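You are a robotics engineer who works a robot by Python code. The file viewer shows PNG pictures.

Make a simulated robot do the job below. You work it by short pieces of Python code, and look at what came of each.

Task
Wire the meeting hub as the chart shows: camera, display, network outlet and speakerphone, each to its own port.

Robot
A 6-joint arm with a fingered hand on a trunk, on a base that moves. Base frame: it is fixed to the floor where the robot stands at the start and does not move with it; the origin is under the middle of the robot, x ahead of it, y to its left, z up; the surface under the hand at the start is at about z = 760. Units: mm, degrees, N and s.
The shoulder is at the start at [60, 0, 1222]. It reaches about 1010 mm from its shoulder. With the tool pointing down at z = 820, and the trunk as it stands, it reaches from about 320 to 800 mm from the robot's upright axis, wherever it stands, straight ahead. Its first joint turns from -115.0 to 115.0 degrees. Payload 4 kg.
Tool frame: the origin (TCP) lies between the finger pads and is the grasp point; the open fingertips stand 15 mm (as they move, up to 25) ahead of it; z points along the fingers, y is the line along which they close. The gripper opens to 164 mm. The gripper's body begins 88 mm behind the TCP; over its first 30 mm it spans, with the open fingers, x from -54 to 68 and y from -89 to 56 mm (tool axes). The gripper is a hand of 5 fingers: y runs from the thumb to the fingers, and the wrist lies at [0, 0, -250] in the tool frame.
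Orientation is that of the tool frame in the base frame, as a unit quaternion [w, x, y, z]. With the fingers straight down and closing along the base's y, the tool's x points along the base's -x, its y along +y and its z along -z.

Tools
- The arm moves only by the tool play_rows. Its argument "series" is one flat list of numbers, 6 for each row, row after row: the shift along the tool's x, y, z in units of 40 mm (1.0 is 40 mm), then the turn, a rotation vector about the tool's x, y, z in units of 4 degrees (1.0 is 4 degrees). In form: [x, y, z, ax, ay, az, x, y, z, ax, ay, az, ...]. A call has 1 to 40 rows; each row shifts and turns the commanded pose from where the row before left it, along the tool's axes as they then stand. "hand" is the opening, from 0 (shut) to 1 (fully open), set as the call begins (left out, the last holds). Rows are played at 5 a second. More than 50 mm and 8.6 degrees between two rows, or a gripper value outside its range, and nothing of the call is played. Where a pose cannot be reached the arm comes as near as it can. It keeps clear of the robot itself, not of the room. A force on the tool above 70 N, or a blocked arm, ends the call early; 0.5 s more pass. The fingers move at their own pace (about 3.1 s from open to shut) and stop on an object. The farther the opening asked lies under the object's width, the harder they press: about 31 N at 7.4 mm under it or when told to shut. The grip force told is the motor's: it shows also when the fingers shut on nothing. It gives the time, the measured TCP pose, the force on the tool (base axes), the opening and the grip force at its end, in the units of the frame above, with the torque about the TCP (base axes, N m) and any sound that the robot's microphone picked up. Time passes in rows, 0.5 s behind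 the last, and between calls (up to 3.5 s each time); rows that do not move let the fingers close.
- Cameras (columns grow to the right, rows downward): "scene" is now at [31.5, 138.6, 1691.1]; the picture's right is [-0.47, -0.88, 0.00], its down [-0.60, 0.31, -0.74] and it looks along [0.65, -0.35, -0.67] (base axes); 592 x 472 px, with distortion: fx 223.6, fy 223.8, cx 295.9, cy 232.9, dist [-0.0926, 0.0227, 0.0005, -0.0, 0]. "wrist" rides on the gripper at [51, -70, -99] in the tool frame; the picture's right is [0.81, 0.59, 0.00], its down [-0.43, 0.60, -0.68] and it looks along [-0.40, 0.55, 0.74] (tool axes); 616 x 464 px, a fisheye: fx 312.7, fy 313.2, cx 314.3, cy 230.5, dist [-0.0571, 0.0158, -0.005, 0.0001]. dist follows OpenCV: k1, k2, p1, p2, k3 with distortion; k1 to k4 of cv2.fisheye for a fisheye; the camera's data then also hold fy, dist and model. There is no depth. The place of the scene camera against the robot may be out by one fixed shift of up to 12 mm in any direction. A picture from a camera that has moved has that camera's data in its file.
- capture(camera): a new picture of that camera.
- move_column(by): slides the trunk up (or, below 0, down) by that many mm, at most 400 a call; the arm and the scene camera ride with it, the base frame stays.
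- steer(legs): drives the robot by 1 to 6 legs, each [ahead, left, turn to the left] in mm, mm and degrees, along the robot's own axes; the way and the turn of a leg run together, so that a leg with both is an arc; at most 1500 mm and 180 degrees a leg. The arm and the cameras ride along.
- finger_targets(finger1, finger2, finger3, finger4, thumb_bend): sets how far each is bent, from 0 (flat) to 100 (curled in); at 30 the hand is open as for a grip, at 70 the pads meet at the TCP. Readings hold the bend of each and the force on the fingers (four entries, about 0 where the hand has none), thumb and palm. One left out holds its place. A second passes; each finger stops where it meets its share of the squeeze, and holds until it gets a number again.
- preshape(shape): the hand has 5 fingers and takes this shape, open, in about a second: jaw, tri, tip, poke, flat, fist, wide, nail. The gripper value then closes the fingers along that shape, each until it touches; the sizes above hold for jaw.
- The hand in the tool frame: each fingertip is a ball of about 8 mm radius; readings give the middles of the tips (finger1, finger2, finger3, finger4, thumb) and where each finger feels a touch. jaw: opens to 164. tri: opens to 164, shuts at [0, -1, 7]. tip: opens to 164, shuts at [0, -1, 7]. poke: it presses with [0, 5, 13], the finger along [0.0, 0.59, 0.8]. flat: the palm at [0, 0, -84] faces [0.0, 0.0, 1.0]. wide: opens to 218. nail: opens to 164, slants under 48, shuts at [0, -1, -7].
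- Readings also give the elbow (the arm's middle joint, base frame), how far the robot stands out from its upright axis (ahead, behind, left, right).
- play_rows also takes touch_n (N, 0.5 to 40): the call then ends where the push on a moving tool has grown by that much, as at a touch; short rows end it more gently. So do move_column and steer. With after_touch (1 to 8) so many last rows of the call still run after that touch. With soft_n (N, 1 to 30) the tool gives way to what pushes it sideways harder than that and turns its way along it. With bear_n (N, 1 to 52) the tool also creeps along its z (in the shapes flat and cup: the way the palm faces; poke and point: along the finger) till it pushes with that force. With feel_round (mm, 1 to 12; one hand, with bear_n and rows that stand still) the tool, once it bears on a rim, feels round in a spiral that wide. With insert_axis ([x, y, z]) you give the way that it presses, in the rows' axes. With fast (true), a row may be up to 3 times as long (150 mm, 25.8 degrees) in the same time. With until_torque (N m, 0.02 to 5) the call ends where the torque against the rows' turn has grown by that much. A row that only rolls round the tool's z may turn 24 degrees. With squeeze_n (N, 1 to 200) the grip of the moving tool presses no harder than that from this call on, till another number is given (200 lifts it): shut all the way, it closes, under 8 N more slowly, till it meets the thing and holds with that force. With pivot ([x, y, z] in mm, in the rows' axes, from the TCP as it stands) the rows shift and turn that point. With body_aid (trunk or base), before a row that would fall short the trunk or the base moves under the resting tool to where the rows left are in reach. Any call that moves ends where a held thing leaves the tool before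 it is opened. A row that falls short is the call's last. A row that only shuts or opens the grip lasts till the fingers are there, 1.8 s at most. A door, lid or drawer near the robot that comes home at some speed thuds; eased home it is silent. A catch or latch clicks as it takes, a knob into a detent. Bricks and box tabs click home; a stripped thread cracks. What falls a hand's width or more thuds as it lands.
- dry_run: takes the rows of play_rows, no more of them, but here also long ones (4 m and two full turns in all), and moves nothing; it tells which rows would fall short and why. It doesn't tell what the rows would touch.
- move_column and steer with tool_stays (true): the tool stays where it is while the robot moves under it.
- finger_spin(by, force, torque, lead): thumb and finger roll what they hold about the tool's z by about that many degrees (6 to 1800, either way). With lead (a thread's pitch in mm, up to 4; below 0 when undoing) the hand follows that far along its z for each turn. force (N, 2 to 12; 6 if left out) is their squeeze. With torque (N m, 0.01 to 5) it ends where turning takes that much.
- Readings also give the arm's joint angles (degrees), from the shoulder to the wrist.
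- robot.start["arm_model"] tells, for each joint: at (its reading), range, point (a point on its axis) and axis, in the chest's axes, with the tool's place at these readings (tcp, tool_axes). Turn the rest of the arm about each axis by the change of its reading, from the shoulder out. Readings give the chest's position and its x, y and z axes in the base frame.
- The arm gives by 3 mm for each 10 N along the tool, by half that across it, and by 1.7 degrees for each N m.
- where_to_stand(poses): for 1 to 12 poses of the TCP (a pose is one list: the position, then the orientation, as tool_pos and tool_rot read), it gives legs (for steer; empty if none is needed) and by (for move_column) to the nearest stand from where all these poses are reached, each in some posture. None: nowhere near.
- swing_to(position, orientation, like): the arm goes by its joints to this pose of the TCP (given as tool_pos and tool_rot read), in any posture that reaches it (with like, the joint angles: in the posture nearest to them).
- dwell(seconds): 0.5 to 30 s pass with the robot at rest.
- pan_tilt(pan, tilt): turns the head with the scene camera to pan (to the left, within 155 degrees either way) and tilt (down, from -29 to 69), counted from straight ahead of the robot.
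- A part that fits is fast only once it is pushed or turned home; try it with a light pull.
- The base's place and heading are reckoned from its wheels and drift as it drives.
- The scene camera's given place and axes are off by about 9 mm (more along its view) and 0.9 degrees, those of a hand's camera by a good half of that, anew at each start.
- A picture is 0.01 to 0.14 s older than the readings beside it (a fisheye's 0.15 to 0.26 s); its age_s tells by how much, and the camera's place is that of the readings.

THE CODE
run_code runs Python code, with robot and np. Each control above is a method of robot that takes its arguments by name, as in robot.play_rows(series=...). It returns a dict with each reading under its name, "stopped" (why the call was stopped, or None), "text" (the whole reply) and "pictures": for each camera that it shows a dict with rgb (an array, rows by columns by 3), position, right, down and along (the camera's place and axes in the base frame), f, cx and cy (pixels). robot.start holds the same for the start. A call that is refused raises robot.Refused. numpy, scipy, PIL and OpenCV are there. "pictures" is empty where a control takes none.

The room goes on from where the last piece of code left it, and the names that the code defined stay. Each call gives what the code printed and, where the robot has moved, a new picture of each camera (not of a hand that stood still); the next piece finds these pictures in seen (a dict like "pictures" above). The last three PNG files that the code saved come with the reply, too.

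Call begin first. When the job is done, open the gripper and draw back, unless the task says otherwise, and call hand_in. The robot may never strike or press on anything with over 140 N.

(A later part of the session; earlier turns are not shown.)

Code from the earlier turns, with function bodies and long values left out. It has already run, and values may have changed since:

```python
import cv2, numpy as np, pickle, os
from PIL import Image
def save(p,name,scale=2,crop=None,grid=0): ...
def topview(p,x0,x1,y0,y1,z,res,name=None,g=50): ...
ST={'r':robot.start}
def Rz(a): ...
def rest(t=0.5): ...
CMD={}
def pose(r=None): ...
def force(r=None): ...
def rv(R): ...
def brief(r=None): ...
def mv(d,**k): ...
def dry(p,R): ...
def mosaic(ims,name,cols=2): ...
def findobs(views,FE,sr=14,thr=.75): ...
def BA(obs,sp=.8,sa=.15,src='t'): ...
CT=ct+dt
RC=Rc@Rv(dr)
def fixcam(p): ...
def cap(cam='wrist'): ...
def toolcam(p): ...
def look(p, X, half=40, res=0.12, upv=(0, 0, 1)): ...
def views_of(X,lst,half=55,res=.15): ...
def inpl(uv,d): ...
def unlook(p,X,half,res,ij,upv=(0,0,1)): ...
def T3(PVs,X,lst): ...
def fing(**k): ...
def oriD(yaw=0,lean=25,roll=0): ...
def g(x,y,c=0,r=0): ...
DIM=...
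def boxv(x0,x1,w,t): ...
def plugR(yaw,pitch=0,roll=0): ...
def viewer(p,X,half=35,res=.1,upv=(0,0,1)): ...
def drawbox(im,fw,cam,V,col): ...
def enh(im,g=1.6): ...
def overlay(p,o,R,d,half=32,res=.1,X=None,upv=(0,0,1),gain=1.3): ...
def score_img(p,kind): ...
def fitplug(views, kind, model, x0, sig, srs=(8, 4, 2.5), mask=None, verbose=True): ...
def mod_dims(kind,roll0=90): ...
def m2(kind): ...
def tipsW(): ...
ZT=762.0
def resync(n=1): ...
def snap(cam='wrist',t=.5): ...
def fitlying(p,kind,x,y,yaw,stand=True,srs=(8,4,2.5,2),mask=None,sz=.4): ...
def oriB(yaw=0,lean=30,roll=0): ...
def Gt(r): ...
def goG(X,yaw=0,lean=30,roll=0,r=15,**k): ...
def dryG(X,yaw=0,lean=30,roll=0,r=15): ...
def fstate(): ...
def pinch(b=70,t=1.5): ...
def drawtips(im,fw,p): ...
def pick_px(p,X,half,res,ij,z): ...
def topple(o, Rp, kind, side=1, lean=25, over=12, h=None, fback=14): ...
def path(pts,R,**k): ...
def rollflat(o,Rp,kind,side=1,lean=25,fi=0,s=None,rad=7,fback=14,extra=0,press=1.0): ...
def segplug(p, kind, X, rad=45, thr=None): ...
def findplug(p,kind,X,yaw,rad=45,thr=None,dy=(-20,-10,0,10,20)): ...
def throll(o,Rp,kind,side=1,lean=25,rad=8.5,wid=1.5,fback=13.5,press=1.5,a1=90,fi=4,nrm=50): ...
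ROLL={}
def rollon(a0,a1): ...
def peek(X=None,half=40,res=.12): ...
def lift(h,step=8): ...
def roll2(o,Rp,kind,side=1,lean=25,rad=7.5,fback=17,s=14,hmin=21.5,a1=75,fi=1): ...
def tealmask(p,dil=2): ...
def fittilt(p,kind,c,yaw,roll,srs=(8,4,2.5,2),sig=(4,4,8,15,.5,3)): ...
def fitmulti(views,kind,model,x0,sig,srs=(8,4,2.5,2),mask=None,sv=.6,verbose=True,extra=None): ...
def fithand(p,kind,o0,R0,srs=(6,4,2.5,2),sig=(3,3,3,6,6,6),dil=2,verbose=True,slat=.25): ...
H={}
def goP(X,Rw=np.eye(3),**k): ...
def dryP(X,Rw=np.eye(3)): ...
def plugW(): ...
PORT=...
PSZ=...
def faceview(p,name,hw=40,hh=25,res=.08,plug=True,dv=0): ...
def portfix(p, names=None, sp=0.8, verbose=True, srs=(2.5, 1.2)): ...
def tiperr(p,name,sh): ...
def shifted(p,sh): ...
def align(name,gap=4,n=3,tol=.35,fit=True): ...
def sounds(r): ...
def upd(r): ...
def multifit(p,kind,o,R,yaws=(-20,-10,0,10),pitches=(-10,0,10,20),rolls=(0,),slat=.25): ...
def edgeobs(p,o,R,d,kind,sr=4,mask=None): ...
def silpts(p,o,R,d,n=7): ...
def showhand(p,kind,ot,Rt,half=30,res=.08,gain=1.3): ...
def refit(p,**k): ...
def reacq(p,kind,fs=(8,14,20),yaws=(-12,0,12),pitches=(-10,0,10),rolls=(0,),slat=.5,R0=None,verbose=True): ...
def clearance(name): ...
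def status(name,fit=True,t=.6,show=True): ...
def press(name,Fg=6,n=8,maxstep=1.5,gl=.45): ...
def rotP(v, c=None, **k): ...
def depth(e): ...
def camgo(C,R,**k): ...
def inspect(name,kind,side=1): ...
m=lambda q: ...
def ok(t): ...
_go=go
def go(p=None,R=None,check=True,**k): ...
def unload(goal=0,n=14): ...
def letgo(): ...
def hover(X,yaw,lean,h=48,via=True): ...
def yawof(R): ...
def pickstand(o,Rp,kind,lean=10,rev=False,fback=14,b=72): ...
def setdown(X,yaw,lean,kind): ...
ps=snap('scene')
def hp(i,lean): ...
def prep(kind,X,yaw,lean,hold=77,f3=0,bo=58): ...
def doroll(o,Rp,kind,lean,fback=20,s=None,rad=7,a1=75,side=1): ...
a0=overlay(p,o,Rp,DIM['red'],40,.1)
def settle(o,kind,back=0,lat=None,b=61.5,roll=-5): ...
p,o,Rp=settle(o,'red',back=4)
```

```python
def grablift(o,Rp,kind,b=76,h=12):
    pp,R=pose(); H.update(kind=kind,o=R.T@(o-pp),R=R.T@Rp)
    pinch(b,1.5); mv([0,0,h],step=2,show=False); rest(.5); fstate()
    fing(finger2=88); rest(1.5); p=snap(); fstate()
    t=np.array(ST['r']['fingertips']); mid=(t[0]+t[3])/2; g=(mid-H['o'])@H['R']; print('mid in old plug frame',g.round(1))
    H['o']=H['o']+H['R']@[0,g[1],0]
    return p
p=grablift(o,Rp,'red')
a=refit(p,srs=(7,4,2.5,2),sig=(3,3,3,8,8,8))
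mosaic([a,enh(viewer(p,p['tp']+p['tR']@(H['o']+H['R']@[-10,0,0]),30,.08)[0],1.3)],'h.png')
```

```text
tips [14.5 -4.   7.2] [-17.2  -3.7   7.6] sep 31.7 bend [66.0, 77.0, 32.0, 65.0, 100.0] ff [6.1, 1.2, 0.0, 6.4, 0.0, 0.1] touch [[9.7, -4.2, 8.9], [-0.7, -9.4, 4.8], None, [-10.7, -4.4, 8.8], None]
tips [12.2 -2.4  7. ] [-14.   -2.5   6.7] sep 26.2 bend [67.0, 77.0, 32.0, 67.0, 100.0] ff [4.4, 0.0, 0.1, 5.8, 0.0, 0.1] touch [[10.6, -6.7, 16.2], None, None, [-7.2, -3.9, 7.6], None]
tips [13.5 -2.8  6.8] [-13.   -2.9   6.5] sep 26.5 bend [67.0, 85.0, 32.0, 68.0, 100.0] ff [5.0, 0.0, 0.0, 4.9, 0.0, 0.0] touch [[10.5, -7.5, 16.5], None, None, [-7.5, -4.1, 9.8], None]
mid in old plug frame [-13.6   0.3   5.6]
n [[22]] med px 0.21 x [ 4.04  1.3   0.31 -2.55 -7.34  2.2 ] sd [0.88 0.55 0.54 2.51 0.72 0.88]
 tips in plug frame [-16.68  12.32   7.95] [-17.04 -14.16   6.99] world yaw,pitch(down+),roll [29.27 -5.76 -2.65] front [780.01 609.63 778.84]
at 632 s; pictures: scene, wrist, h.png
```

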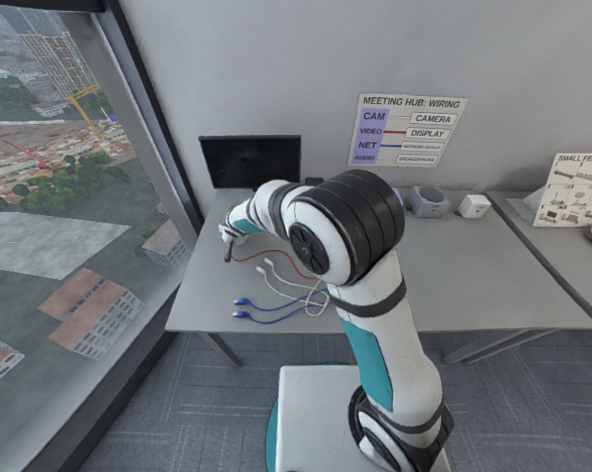

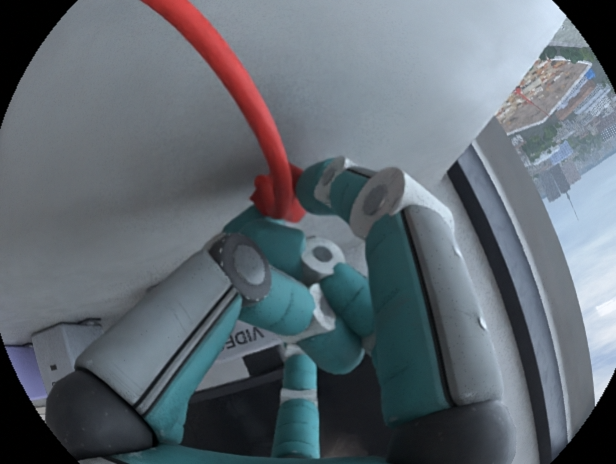

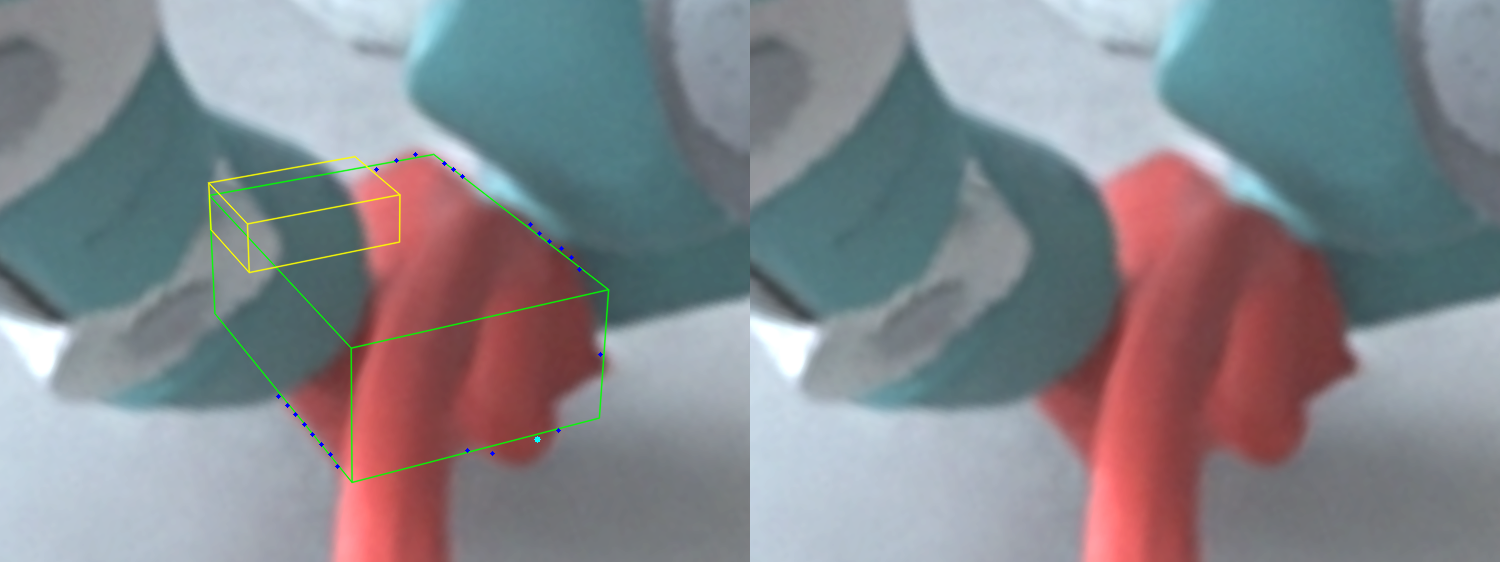

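```python
fing(finger2=78); rest(1)
r=mv([0,0,-13],step=1,touch_n=1.5,show=False); rest(); fstate()
fing(finger1=61.5,finger4=61.5); rest(1); fstate()
for i in range(8):
    ff=ST['r']['finger forces']
    if min(ff[0],ff[3])>.7 or force()[2]>5: break
    mv([0,0,-.7],step=1,show=False); rest(.6)
p=snap(); fstate()
o,Rp,d=fittilt(p,'red',o,ROLL['yaw'],-5,sig=(4,4,8,15,2,3))
G=p['tp']+p['tR']@Gt(17); print('front rel. grasp centre',((o-G)@Rz(ROLL['yaw'])).round(1),'tips h',(tipsW()[:,2]-ZT).round(1),'F',force().round(1))
Image.fromarray(overlay(p,o,Rp,DIM['red'],40,.1)).save('a.png')
```

```text
t 635.8 pos [762.9 601.5 786.1] dcmd [0. 0. 0.] [0. 0. 0.] F [-0.5 -0.   0.1] w 42.7 J [-39  30   0 103 -34  11  41] STOP: stopped in row 10: the force on the tool changed by as much as was asked; the commanded pose now lies on the row's line, as far along as the tool got []
tips [13.5 -2.8  6.8] [-13.   -1.3   7. ] sep 26.5 bend [67.0, 78.0, 32.0, 68.0, 98.0] ff [4.9, 0.0, 0.1, 5.6, 0.0, 0.0] touch [[11.2, -7.5, 16.3], None, None, [-8.9, -4.1, 7.7], None]
tips [25.2 -8.   6. ] [-25.4  -8.1   7.6] sep 50.6 bend [61.0, 78.0, 32.0, 61.0, 99.0] ff [0.0, 0.0, 0.0, 0.0, 0.0, 0.0] touch None
tips [25.1 -8.1  7.3] [-24.7  -7.4   8.1] sep 49.8 bend [61.0, 78.0, 32.0, 61.0, 98.0] ff [0.9, 0.1, 0.0, 1.2, 0.0, 0.0] touch [[22.0, -12.5, 16.5], None, None, [-22.1, -10.8, 17.0], None]
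front [779.  608.4] yaw,roll,table,pitch [ 25.3  -3.4 761.8  -2.5]
front rel. grasp centre [16.7 -0.5 -3. ] tips h [ 6.7 18.3 55.6  6.6 66.4] F [-0.2 -0.3  2.2]
at 648 s; pictures: scene, wrist, a.png
```

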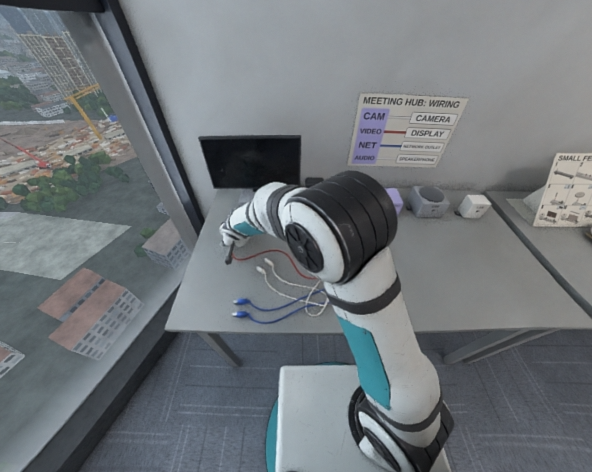

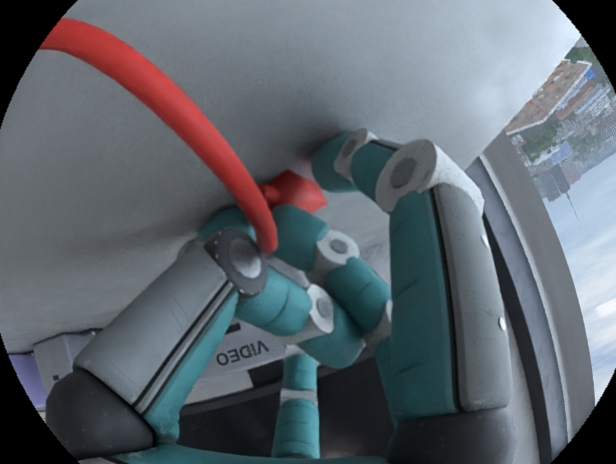

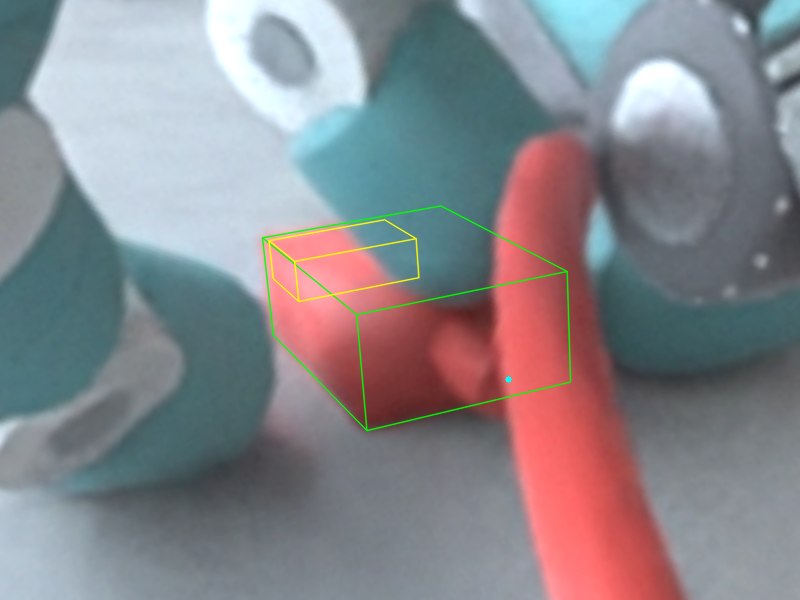

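```python
mv([0,0,-.5],step=1,show=False)
pinch(70,1.5); print(force().round(1))
p=cap(); ims=[enh(viewer(p,o+Rp@[-12,0,0],30,.1)[0],1.2)]
pp,R=pose(); H.update(kind='red',o=R.T@(o-pp),R=R.T@Rp)
for k in range(2):
    mv([0,0,3],step=1,show=False); rest(.6); fstate(); print(force().round(1))
mv([0,0,6],step=2,show=False); p=snap(); fstate(); ims.append(enh(viewer(p,p['tp']+p['tR']@(H['o']+H['R']@[-12,0,0]),30,.1)[0],1.2))
mosaic(ims,'h.png')
```

```text
t 649.4 pos [764.  600.5 778.8] dcmd [0. 0. 0.] [0. 0. 0.] F [-0.5  0.2  1.1] w 48.1 J [-39  30   0 103 -36  10  43] STOP: stopped in row 1: the held thing left the tool; the commanded pose is now the measured one []
tips [16.7 -3.8 12. ] [-14.8  -3.2  11.5] sep 31.5 bend [63.0, 78.0, 32.0, 64.0, 99.0] ff [10.8, 0.0, 0.1, 6.6, 0.0, 0.1] touch [[13.5, -6.2, 14.1], None, None, [-10.0, -3.5, 11.7], None]
[-1.5 -0.3  5.2]
tips [17.  -6.1 12. ] [-15.4  -4.   10.2] sep 32.5 bend [62.0, 78.0, 32.0, 64.0, 99.0] ff [7.0, 0.1, 0.1, 5.7, 0.0, 0.0] touch [[13.5, -7.4, 12.5], None, None, [-9.4, -3.0, 11.9], None]
[0.3 0.5 1.7]
tips [17.  -8.8 12.3] [-15.2  -3.1  12.2] sep 32.7 bend [62.0, 78.0, 32.0, 64.0, 99.0] ff [5.6, 0.0, 0.1, 5.9, 0.0, 0.0] touch [[11.9, -8.8, 13.0], None, None, [-9.1, -3.8, 11.5], None]
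[0.1 0.3 0.3]
tips [ 17.4 -10.   13. ] [-13.8  -3.2  11.1] sep 32.0 bend [61.0, 78.0, 32.0, 65.0, 98.0] ff [5.7, 0.0, 0.0, 5.7, 0.1, 0.1] touch [[11.7, -10.2, 12.8], None, None, [-9.3, -3.1, 11.7], None]
at 657 s; pictures: scene, wrist, h.png
```

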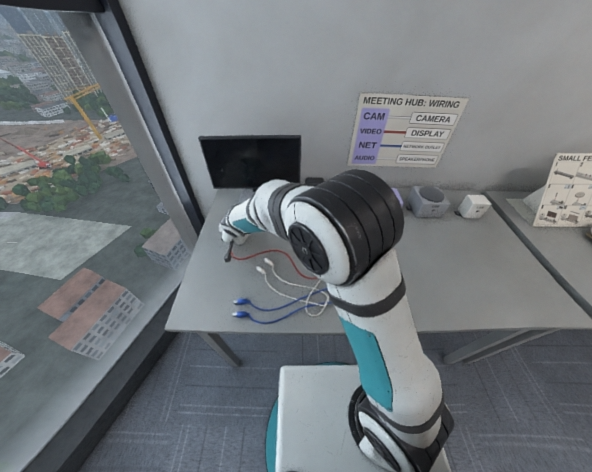

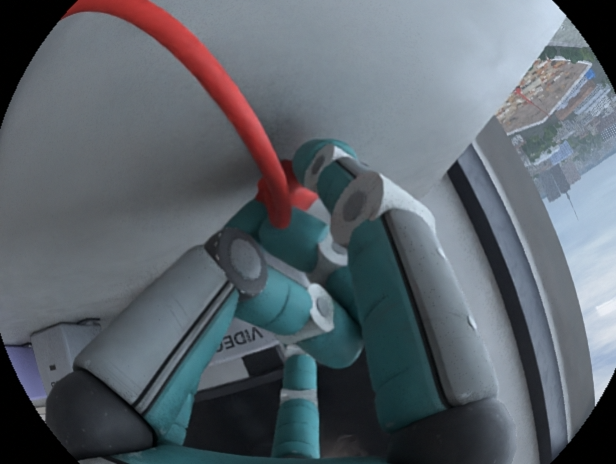

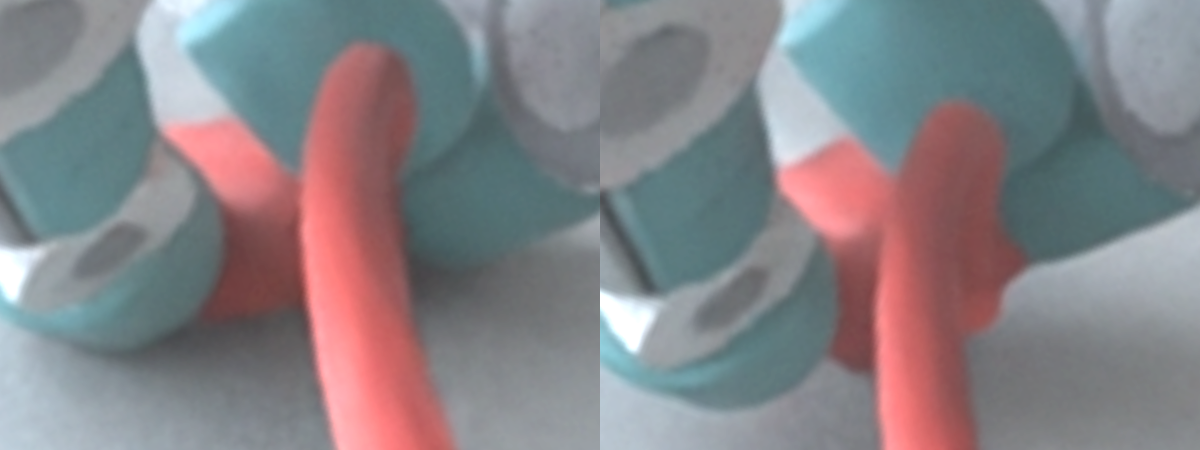

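```python
fing(finger2=88); rest(1); fstate()
mv([0,0,25],step=5,show=False)
goG([790,560,815],10,38,step=8,astep=3); p=snap(); fstate()
Image.fromarray(reacq(p,'red',fs=(14,20),yaws=(-20,-8,4,16),pitches=(-12,0,12),rolls=(-15,0),R0=oriB(0,38).T)).save('h.png')
```

```text
tips [ 10.6 -13.4  11.9] [-11.2  -4.2   9.9] sep 23.7 bend [63.0, 86.0, 32.0, 66.0, 100.0] ff [4.6, 0.0, 0.1, 3.5, 0.0, 0.1] touch [[7.0, -14.6, 15.4], None, None, [-8.3, -7.8, 16.9], None]
t 660.0 pos [763.5 599.6 805.2] dcmd [0. 0. 0.] [0. 0. 0.] F [-0.   0.1  0.4] w 54.1 J [-39  28   0 103 -29  13  36] STOP: stopped in row 4: the held thing left the tool; the commanded pose is now the measured one []
t 662.0 pos [790.5 560.5 823. ] dcmd [ 1.1  0.6 -0.4] [-0.   0.4  0.2] F [ 0.2 -0.8  0.5] w 53.8 J [-39  28   0  99 -44  25  64]  []
tips [  3.6 -18.    9.4] [-4.3 -4.4  7.5] sep 15.8 bend [67.0, 86.0, 32.0, 70.0, 100.0] ff [0.1, 0.0, 0.1, 0.0, 0.1, 0.0] touch None
72 6 ypr [-12.6  11.   -1.5] tips [-24.7   1.9  -3.5] [-14.8  -1.9   8.3]
51 4 ypr [-0.8 -1.4 -0.9] tips [-19.3   3.   -2.3] [-8.1 -3.   7.2]
50 4 ypr [-13.6  10.   -1.5] tips [-18.7   1.8  -3.2] [-8.6 -1.8  8.4]
n [[5]] med px 0.11 x [-0.01 -0.42  0.17  0.   -1.16 -1.25] sd [3.   1.15 1.51 5.89 4.11 3.22]
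 tips in plug frame [-24.76   1.82  -3.12] [-14.6   -1.83   8.47] world yaw,pitch(down+),roll [-13.86   9.79  -1.7 ] front [805.05 554.82 803.09]
at 662 s; pictures: scene, wrist, h.png
```

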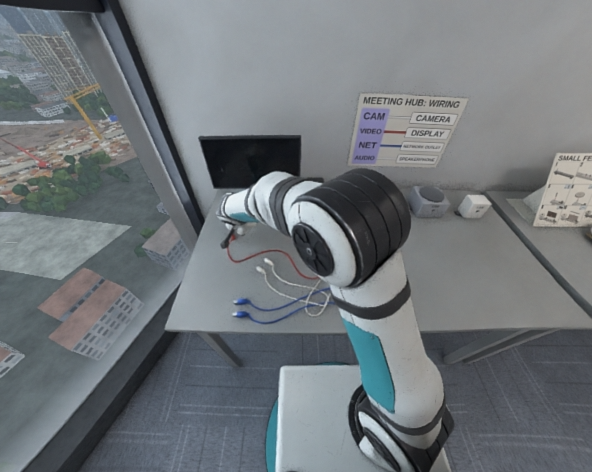

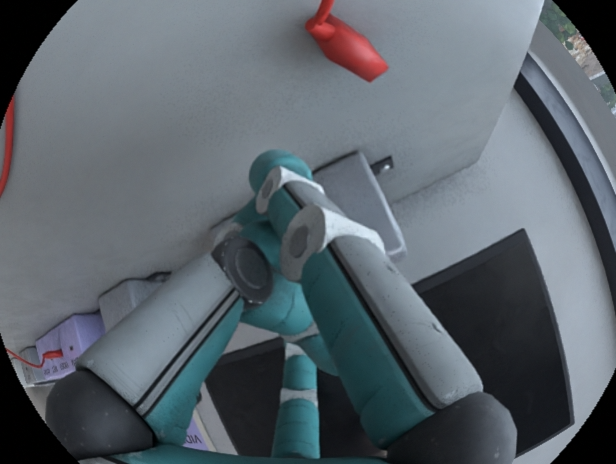

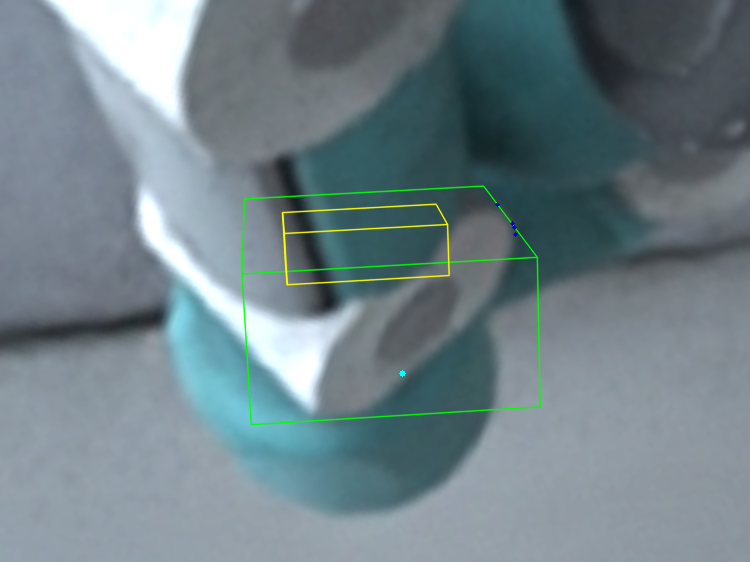

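```python
HOLD={'on':False}
def go(p=None,R=None,check=True,**k):
    p_=CMD['p'].copy() if p is None else np.array(p,float); R_=CMD['R'].copy() if R is None else R
    if check and (np.linalg.norm(p_-CMD['p'])>25 or np.linalg.norm(rv(R_@CMD['R'].T))>8): ok(dry(p_,R_))
    for i in range(3):
        r=_go(p_,R_,**k)
        if r['stopped'] and 'held thing' in r['stopped']:
            if HOLD['on']: raise RuntimeError('lost the plug')
            continue
        break
    return r
p,o,Rp=prep('red',[768,607],25,32,f3=28)
a0=overlay(p,o,Rp,DIM['red'],40,.1); print([hp(i,32).round(1) for i in range(5)]); Image.fromarray(a0).save('a.png')
```

```text
red front [784.6 618. ] yaw 24.9 table 761.6 n 54
[array([-5.1, 32.7, -2. ]), array([-4.8, -1.6, 10.4]), array([ 66.2, -54.3,  44.1]), array([ -5.4, -32.8,  -2.9]), array([ 3.4,  0. , 56.9])]
at 669 s; pictures: scene, wrist, a.png
```

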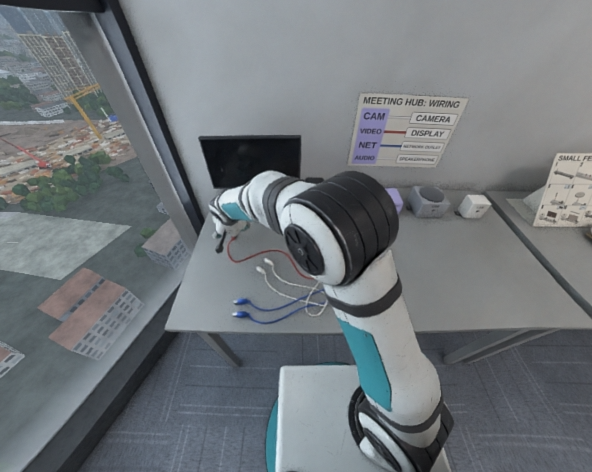

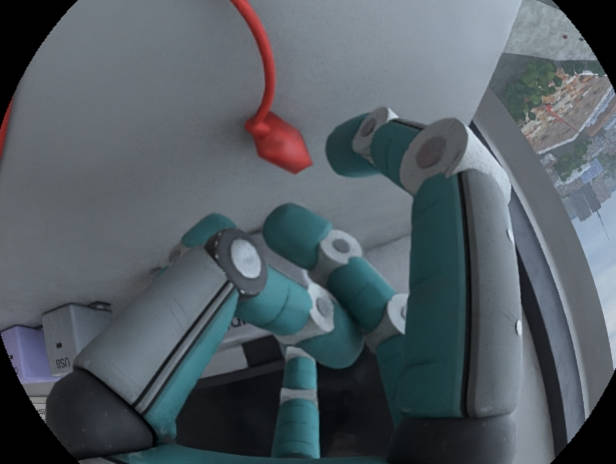

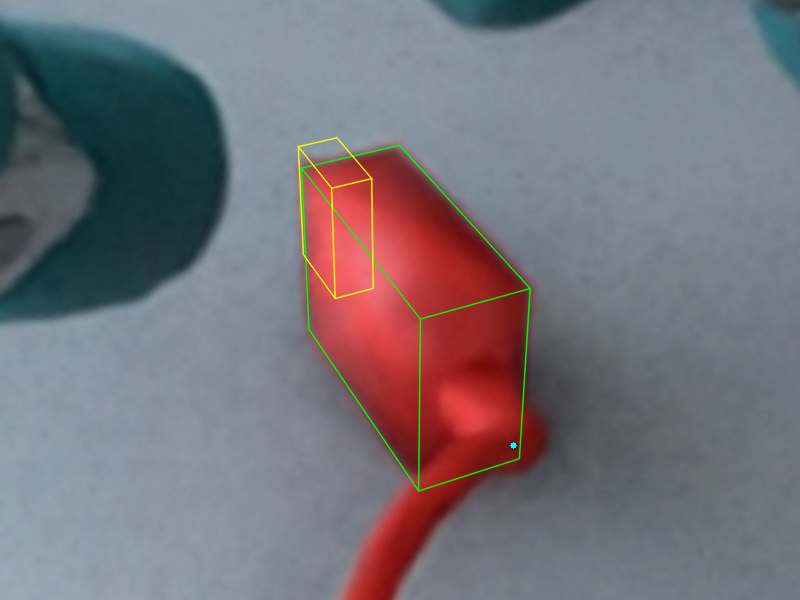

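```python
ZT=760.0
o,Rp,d=findplug(p,'red',[772,612],25,dy=(0,))
p,o,Rp=doroll(o,Rp,'red',32,fback=18)
a1=overlay(p,o,Rp,DIM['red'],40,.1)
def settle(o,kind,back=0,lat=None,b=61.5,roll=-5,fmin=.25):
    Y=Rz(ROLL['yaw']); pp,R=pose(); g=(o-(pp+R@Gt(17)))@Y
    ang=0
    fing(finger1=b,finger4=b)
    mv(Y@[-back,g[1] if lat is None else lat,0],step=1,show=False); rest()
    for i in range(14):
        ff=ST['r']['finger forces']
        if max(ff[0],ff[3])>fmin or force()[2]>3.5: break
        mv([0,0,-.6],step=1,show=False); rest(.5)
    p=snap(); fstate()
    o,Rp,d=fittilt(p,kind,o,ROLL['yaw'],roll,sig=(4,4,8,15,.7,3))
    G=p['tp']+p['tR']@Gt(17); print('front rel. grasp centre',((o-G)@Y).round(1),'tips h',(tipsW()[:,2]-ZT).round(1),'F',force().round(1))
    return p,o,Rp
p,o,Rp=settle(o,'red',back=0)
mosaic([a1,overlay(p,o,Rp,DIM['red'],40,.1)],'a.png')
```

```text
red front [785.9 618.1] yaw 25.2 table 760.6 n 53
hmin 22.7
start ff [0.1, 0.0, 0.1, 0.6, 0.0, 0.0] [None, None, None, [-30.1, -15.0, 16.2], None]
t 675.1 pos [779.9 603.9 782.1] dcmd [-0.2  2.7  2.9] [ 0.1  0.2 -0.2] F [-0.2 -0.6  5. ] w 53.6 J [-39  34   0  94 -18  22  29]  []
tips [32.6 -9.7  6.9] [-30.2 -12.1   5.8] sep 62.9 bend [57.0, 77.0, 29.0, 58.0, 100.0] ff [1.7, 0.1, 0.0, 2.4, 0.1, 0.0] touch [[30.0, -14.0, 16.5], None, None, [-27.1, -16.2, 15.3], None]
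front [791.3 605.7] yaw,roll,table,pitch [ 25.9  -9.4 761.    1.1]
front rel. grasp centre [11.4 -3.4 -4.7] tips h [10.2 23.7 56.8 10.5 70.1]
tips [21.8 -4.5  6.7] [-27.6  -5.9   5.3] sep 49.4 bend [63.0, 78.0, 29.0, 61.0, 98.0] ff [0.0, 5.5, 0.0, 0.0, 0.0, 0.0] touch [None, [-4.8, -8.9, 3.8], None, None, None]
front [792.6 602.9] yaw,roll,table,pitch [ 23.7  -2.1 761.4  -0.7]
front rel. grasp centre [12.4 -1.3 -3.4] tips h [11.4 20.5 53.9 11.5 68.4] F [ 0.2 -0.2  3.7]
at 682 s; pictures: scene, wrist, a.png
```

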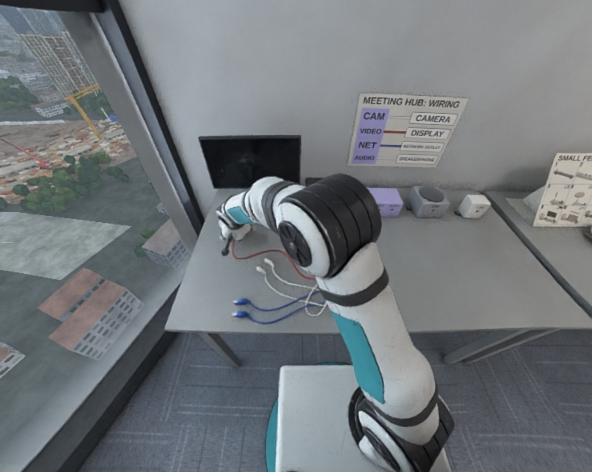

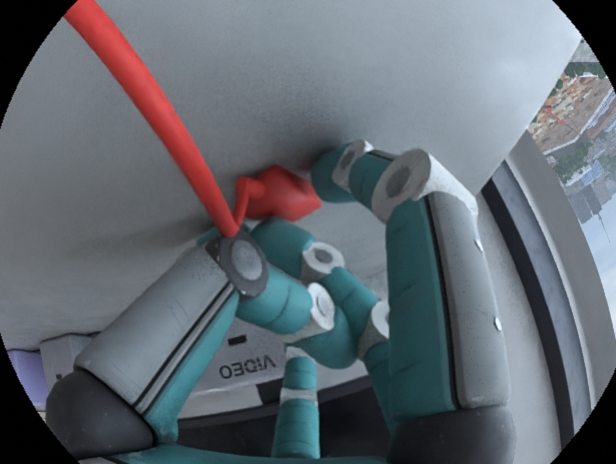

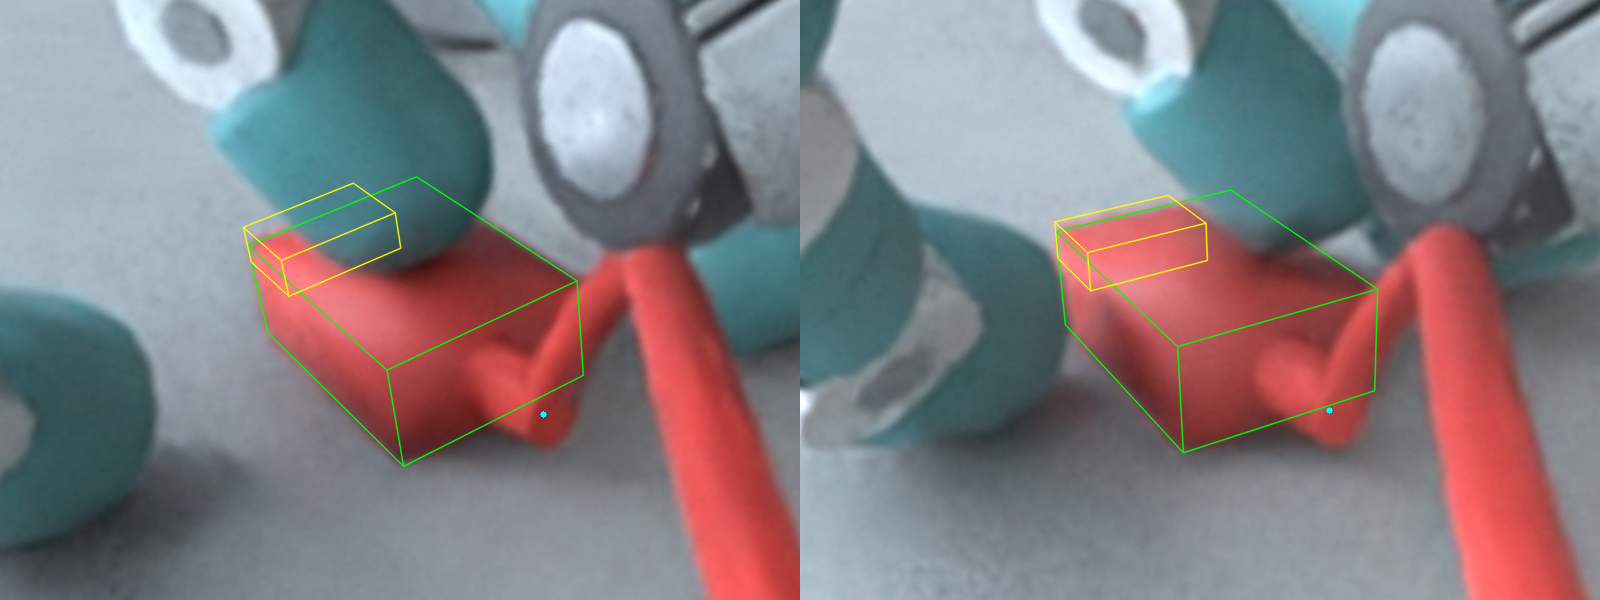

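```python
ZT=761.3
fing(finger2=79); rest(1); fstate(); print(force().round(1))
fing(finger1=61.5,finger4=61.5); rest(.7); fstate(); print(force().round(1))
for i in range(6):
    ff=ST['r']['finger forces']
    if max(ff[0],ff[3])>.25 or force()[2]>3.5: break
    mv([0,0,-.6],step=1,show=False); rest(.5)
p=snap(); fstate()
o,Rp,d=fittilt(p,'red',o,ROLL['yaw'],-3,sig=(4,4,8,15,.7,3))
G=p['tp']+p['tR']@Gt(17); print('front rel. grasp centre',((o-G)@Rz(ROLL['yaw'])).round(1),'tips h',(tipsW()[:,2]-ZT).round(1),'F',force().round(1))
Image.fromarray(overlay(p,o,Rp,DIM['red'],40,.1)).save('a.png')
```

```text
tips [21.8 -4.5  6.7] [-27.6  -5.9   5.3] sep 49.4 bend [63.0, 80.0, 29.0, 61.0, 99.0] ff [0.1, 1.5, 0.0, 0.0, 0.0, 0.0] touch [None, [-8.1, -10.5, 1.9], None, None, None]
[-0.3 -0.2  2.2]
tips [ 27.2 -10.3   6. ] [-24.   -9.7   6.1] sep 51.2 bend [60.0, 79.0, 29.0, 61.0, 100.0] ff [2.2, 0.0, 0.0, 4.1, 0.0, 0.0] touch [[23.7, -14.4, 15.6], None, None, [-20.3, -13.8, 15.1], None]
[ 0.3 -0.3  3.8]
tips [24.5 -8.7  7.8] [-25.4 -15.1   3.7] sep 50.5 bend [60.0, 79.0, 29.0, 60.0, 99.0] ff [2.6, 0.0, 0.0, 5.0, 0.0, 0.1] touch [[23.0, -12.5, 17.1], None, None, [-22.3, -20.4, 12.5], None]
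front [783.9 604.3] yaw,roll,table,pitch [ 23.1   3.3 764.3  -3.6]
front rel. grasp centre [ 4.6  2.  -2.4] tips h [ 9.  24.1 54.9  8.9 68.6] F [-0.9  0.3  7.7]
at 687 s; pictures: scene, wrist, a.png
```

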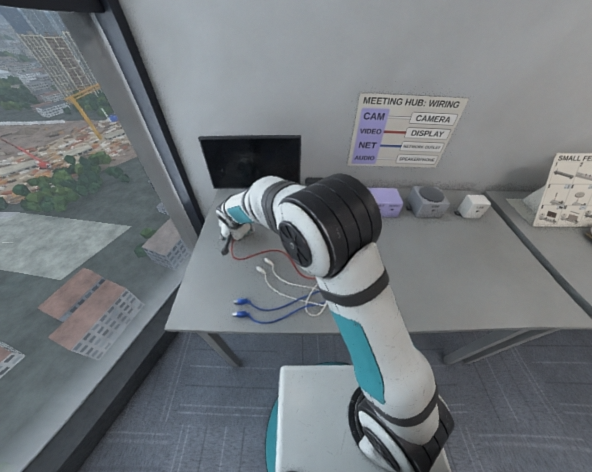

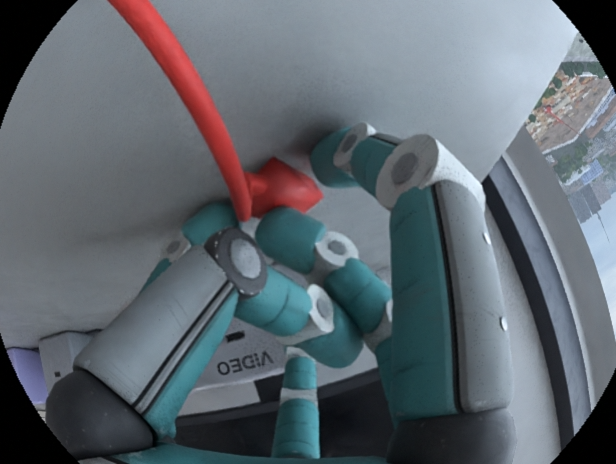

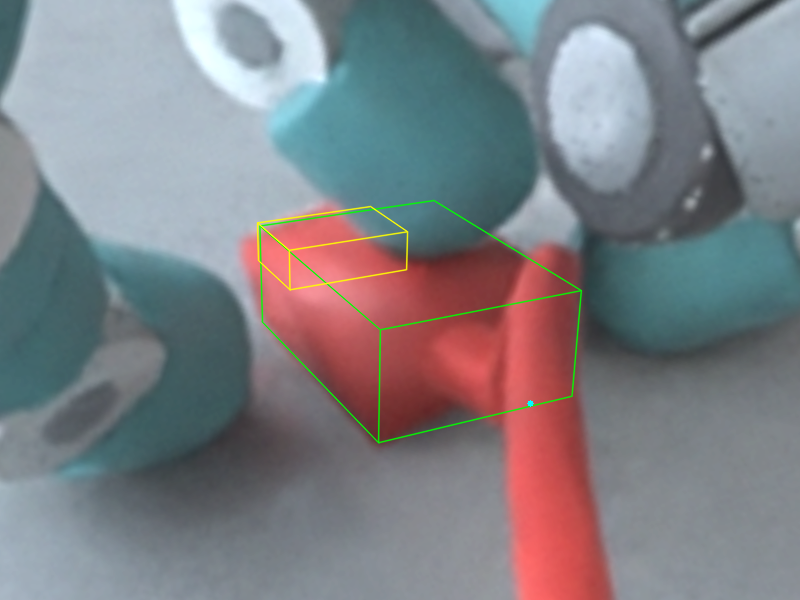

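```python
import inspect
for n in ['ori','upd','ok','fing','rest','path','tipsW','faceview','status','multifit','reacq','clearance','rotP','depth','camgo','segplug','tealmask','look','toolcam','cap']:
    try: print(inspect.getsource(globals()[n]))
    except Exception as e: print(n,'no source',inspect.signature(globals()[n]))
print(PORT,PSZ,DIM,ZT,HOLD,CT,RC)
brief(); fstate(); print((tipsW()-[0,0,ZT]).round(1))
```

```text
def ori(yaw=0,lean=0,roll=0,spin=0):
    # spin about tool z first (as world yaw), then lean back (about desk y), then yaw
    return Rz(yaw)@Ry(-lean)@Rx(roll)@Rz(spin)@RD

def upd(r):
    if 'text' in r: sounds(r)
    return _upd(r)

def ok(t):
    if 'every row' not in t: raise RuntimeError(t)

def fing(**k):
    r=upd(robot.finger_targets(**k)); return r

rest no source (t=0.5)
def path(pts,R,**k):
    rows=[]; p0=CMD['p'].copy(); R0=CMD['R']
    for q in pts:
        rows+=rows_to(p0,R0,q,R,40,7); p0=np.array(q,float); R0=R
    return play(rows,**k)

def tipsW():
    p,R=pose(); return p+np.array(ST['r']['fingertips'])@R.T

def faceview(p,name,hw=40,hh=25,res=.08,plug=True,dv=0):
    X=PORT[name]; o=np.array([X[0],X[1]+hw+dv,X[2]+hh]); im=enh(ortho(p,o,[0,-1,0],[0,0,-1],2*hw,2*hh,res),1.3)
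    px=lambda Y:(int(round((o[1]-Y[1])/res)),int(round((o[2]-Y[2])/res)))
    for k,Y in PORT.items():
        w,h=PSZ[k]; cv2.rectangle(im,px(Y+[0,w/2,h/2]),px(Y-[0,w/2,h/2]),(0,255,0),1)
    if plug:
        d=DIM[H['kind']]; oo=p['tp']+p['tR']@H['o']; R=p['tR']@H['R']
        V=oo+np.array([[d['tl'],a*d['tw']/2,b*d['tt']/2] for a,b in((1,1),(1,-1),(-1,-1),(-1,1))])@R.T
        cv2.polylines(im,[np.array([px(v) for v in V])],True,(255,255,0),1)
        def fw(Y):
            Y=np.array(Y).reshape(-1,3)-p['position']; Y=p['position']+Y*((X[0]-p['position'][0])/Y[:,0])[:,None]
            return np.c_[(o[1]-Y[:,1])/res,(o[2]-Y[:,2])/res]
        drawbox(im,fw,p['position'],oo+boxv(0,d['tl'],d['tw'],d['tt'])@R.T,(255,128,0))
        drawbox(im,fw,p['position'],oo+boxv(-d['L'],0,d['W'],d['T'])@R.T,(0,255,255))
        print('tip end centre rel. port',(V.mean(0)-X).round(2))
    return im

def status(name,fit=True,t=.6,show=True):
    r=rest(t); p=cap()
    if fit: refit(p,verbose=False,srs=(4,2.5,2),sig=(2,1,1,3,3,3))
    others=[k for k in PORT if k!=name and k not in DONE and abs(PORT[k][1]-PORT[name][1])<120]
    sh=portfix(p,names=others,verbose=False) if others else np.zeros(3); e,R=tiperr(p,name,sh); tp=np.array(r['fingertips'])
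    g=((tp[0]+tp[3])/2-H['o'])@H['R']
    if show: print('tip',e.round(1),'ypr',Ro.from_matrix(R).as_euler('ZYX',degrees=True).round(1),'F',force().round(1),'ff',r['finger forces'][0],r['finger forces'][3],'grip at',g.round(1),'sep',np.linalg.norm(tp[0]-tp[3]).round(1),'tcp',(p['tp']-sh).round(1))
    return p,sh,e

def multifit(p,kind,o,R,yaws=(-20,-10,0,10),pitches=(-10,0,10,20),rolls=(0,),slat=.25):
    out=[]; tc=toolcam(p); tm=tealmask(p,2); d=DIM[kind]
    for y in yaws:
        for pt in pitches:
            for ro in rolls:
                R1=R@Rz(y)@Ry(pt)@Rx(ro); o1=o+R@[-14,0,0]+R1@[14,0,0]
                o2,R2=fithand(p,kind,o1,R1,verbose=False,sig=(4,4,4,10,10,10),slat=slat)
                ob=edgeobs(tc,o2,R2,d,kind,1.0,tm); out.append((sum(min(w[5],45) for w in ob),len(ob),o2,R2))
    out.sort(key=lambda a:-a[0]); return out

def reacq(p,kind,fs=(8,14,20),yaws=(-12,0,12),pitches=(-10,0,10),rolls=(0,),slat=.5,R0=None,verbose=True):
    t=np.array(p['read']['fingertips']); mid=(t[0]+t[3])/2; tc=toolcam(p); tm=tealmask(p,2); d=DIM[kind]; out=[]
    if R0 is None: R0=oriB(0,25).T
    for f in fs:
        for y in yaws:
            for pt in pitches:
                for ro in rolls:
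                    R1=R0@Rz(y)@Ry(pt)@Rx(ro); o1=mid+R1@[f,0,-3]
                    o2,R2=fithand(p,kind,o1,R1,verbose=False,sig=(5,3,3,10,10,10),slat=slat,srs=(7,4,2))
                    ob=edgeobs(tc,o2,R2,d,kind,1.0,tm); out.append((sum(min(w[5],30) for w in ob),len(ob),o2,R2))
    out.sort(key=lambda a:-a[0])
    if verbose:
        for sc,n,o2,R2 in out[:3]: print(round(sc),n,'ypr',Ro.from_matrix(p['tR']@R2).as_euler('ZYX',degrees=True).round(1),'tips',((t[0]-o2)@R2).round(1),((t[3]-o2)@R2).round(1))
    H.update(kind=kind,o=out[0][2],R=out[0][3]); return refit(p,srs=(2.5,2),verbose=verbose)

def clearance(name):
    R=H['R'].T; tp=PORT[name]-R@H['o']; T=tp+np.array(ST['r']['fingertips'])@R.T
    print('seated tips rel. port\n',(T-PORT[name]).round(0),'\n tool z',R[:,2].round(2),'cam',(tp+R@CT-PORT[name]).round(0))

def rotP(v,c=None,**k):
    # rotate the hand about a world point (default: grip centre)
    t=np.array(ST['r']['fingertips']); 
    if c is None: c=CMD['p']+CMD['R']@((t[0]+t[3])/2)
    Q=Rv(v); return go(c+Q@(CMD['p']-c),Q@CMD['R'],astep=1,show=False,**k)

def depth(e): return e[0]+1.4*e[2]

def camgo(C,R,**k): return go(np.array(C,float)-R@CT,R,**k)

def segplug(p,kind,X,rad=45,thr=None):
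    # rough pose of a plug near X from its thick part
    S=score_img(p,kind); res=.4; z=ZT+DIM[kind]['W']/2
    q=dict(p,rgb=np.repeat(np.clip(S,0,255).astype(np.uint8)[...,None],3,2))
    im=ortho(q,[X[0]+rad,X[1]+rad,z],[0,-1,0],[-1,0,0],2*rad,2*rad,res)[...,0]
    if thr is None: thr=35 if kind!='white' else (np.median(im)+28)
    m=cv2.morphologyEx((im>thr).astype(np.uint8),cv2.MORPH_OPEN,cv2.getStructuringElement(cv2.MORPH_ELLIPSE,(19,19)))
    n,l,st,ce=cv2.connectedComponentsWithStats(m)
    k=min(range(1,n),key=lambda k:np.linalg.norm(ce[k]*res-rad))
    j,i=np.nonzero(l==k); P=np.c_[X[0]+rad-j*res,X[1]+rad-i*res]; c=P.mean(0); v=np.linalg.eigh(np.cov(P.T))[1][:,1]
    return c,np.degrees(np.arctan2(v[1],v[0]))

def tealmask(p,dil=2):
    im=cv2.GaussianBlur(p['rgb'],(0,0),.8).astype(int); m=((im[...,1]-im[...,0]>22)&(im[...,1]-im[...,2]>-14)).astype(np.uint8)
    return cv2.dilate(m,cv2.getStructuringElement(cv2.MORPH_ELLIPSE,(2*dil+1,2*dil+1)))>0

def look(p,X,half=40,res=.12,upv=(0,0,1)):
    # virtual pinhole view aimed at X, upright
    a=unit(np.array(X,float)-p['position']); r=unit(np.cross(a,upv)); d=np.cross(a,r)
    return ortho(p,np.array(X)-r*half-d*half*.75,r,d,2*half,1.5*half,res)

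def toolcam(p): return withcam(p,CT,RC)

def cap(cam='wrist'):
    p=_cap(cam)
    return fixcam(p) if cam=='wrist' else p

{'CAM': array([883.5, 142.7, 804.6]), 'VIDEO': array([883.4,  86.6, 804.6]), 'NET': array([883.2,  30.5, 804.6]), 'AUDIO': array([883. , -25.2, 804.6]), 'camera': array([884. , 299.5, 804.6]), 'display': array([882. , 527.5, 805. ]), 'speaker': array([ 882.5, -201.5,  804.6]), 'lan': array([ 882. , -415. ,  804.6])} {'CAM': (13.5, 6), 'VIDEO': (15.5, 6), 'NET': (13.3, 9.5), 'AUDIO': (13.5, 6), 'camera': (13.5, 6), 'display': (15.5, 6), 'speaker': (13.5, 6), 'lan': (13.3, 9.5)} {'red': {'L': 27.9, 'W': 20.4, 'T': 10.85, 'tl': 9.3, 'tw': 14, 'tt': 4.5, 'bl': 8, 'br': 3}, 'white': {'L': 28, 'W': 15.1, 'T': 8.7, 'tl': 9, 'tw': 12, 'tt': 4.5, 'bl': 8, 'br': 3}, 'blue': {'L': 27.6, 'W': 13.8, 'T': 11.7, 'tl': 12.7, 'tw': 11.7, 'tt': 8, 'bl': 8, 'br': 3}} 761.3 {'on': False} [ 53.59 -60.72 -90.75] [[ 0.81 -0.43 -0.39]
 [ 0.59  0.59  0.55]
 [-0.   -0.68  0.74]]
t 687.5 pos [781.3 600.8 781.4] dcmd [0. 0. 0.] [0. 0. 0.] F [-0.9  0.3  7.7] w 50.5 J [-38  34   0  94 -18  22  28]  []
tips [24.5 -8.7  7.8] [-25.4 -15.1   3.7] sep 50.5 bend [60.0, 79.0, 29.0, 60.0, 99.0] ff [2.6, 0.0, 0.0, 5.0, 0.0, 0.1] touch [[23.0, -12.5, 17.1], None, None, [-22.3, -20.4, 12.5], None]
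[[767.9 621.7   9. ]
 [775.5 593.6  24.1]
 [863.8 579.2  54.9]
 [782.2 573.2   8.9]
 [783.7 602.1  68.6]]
at 687 s; pictures: none, as the robot has not moved
```

```python
mv([0,0,3],step=1,show=False); rest(1); brief(); fstate(); print((tipsW()-[0,0,ZT]).round(1))
p=snap(); save(p,'a.png',2)
im,fw,_=viewer(p,[778,598,ZT+6],45,.1); Image.fromarray(enh(im,1.3)).save('b.png')
```

```text
t 688.7 pos [783.4 600.2 780.3] dcmd [0. 0. 0.] [0. 0. 0.] F [ 0.  -0.2 -0.4] w 48.8 J [-38  34   0  94 -18  22  28] STOP: stopped in row 3: the held thing left the tool; the commanded pose is now the measured one []
t 691.1 pos [779.3 600.6 785.7] dcmd [-2.  -0.2  1.3] [-0.1  0.1  0. ] F [ 0.1  0.2 -0.1] w 48.7 J [-38  33   0  95 -18  22  28]  []
tips [24.7 -7.9  6.9] [-25.3  -7.9   5.6] sep 50.0 bend [61.0, 79.0, 29.0, 61.0, 100.0] ff [0.0, 0.1, 0.1, 0.0, 0.0, 0.0] touch None
[[766.  621.7  14.4]
 [773.5 593.3  28.4]
 [861.8 579.1  59.2]
 [786.6 576.1  15.4]
 [781.8 601.9  72.9]]
at 692 s; pictures: scene, wrist, a.png, b.png
```

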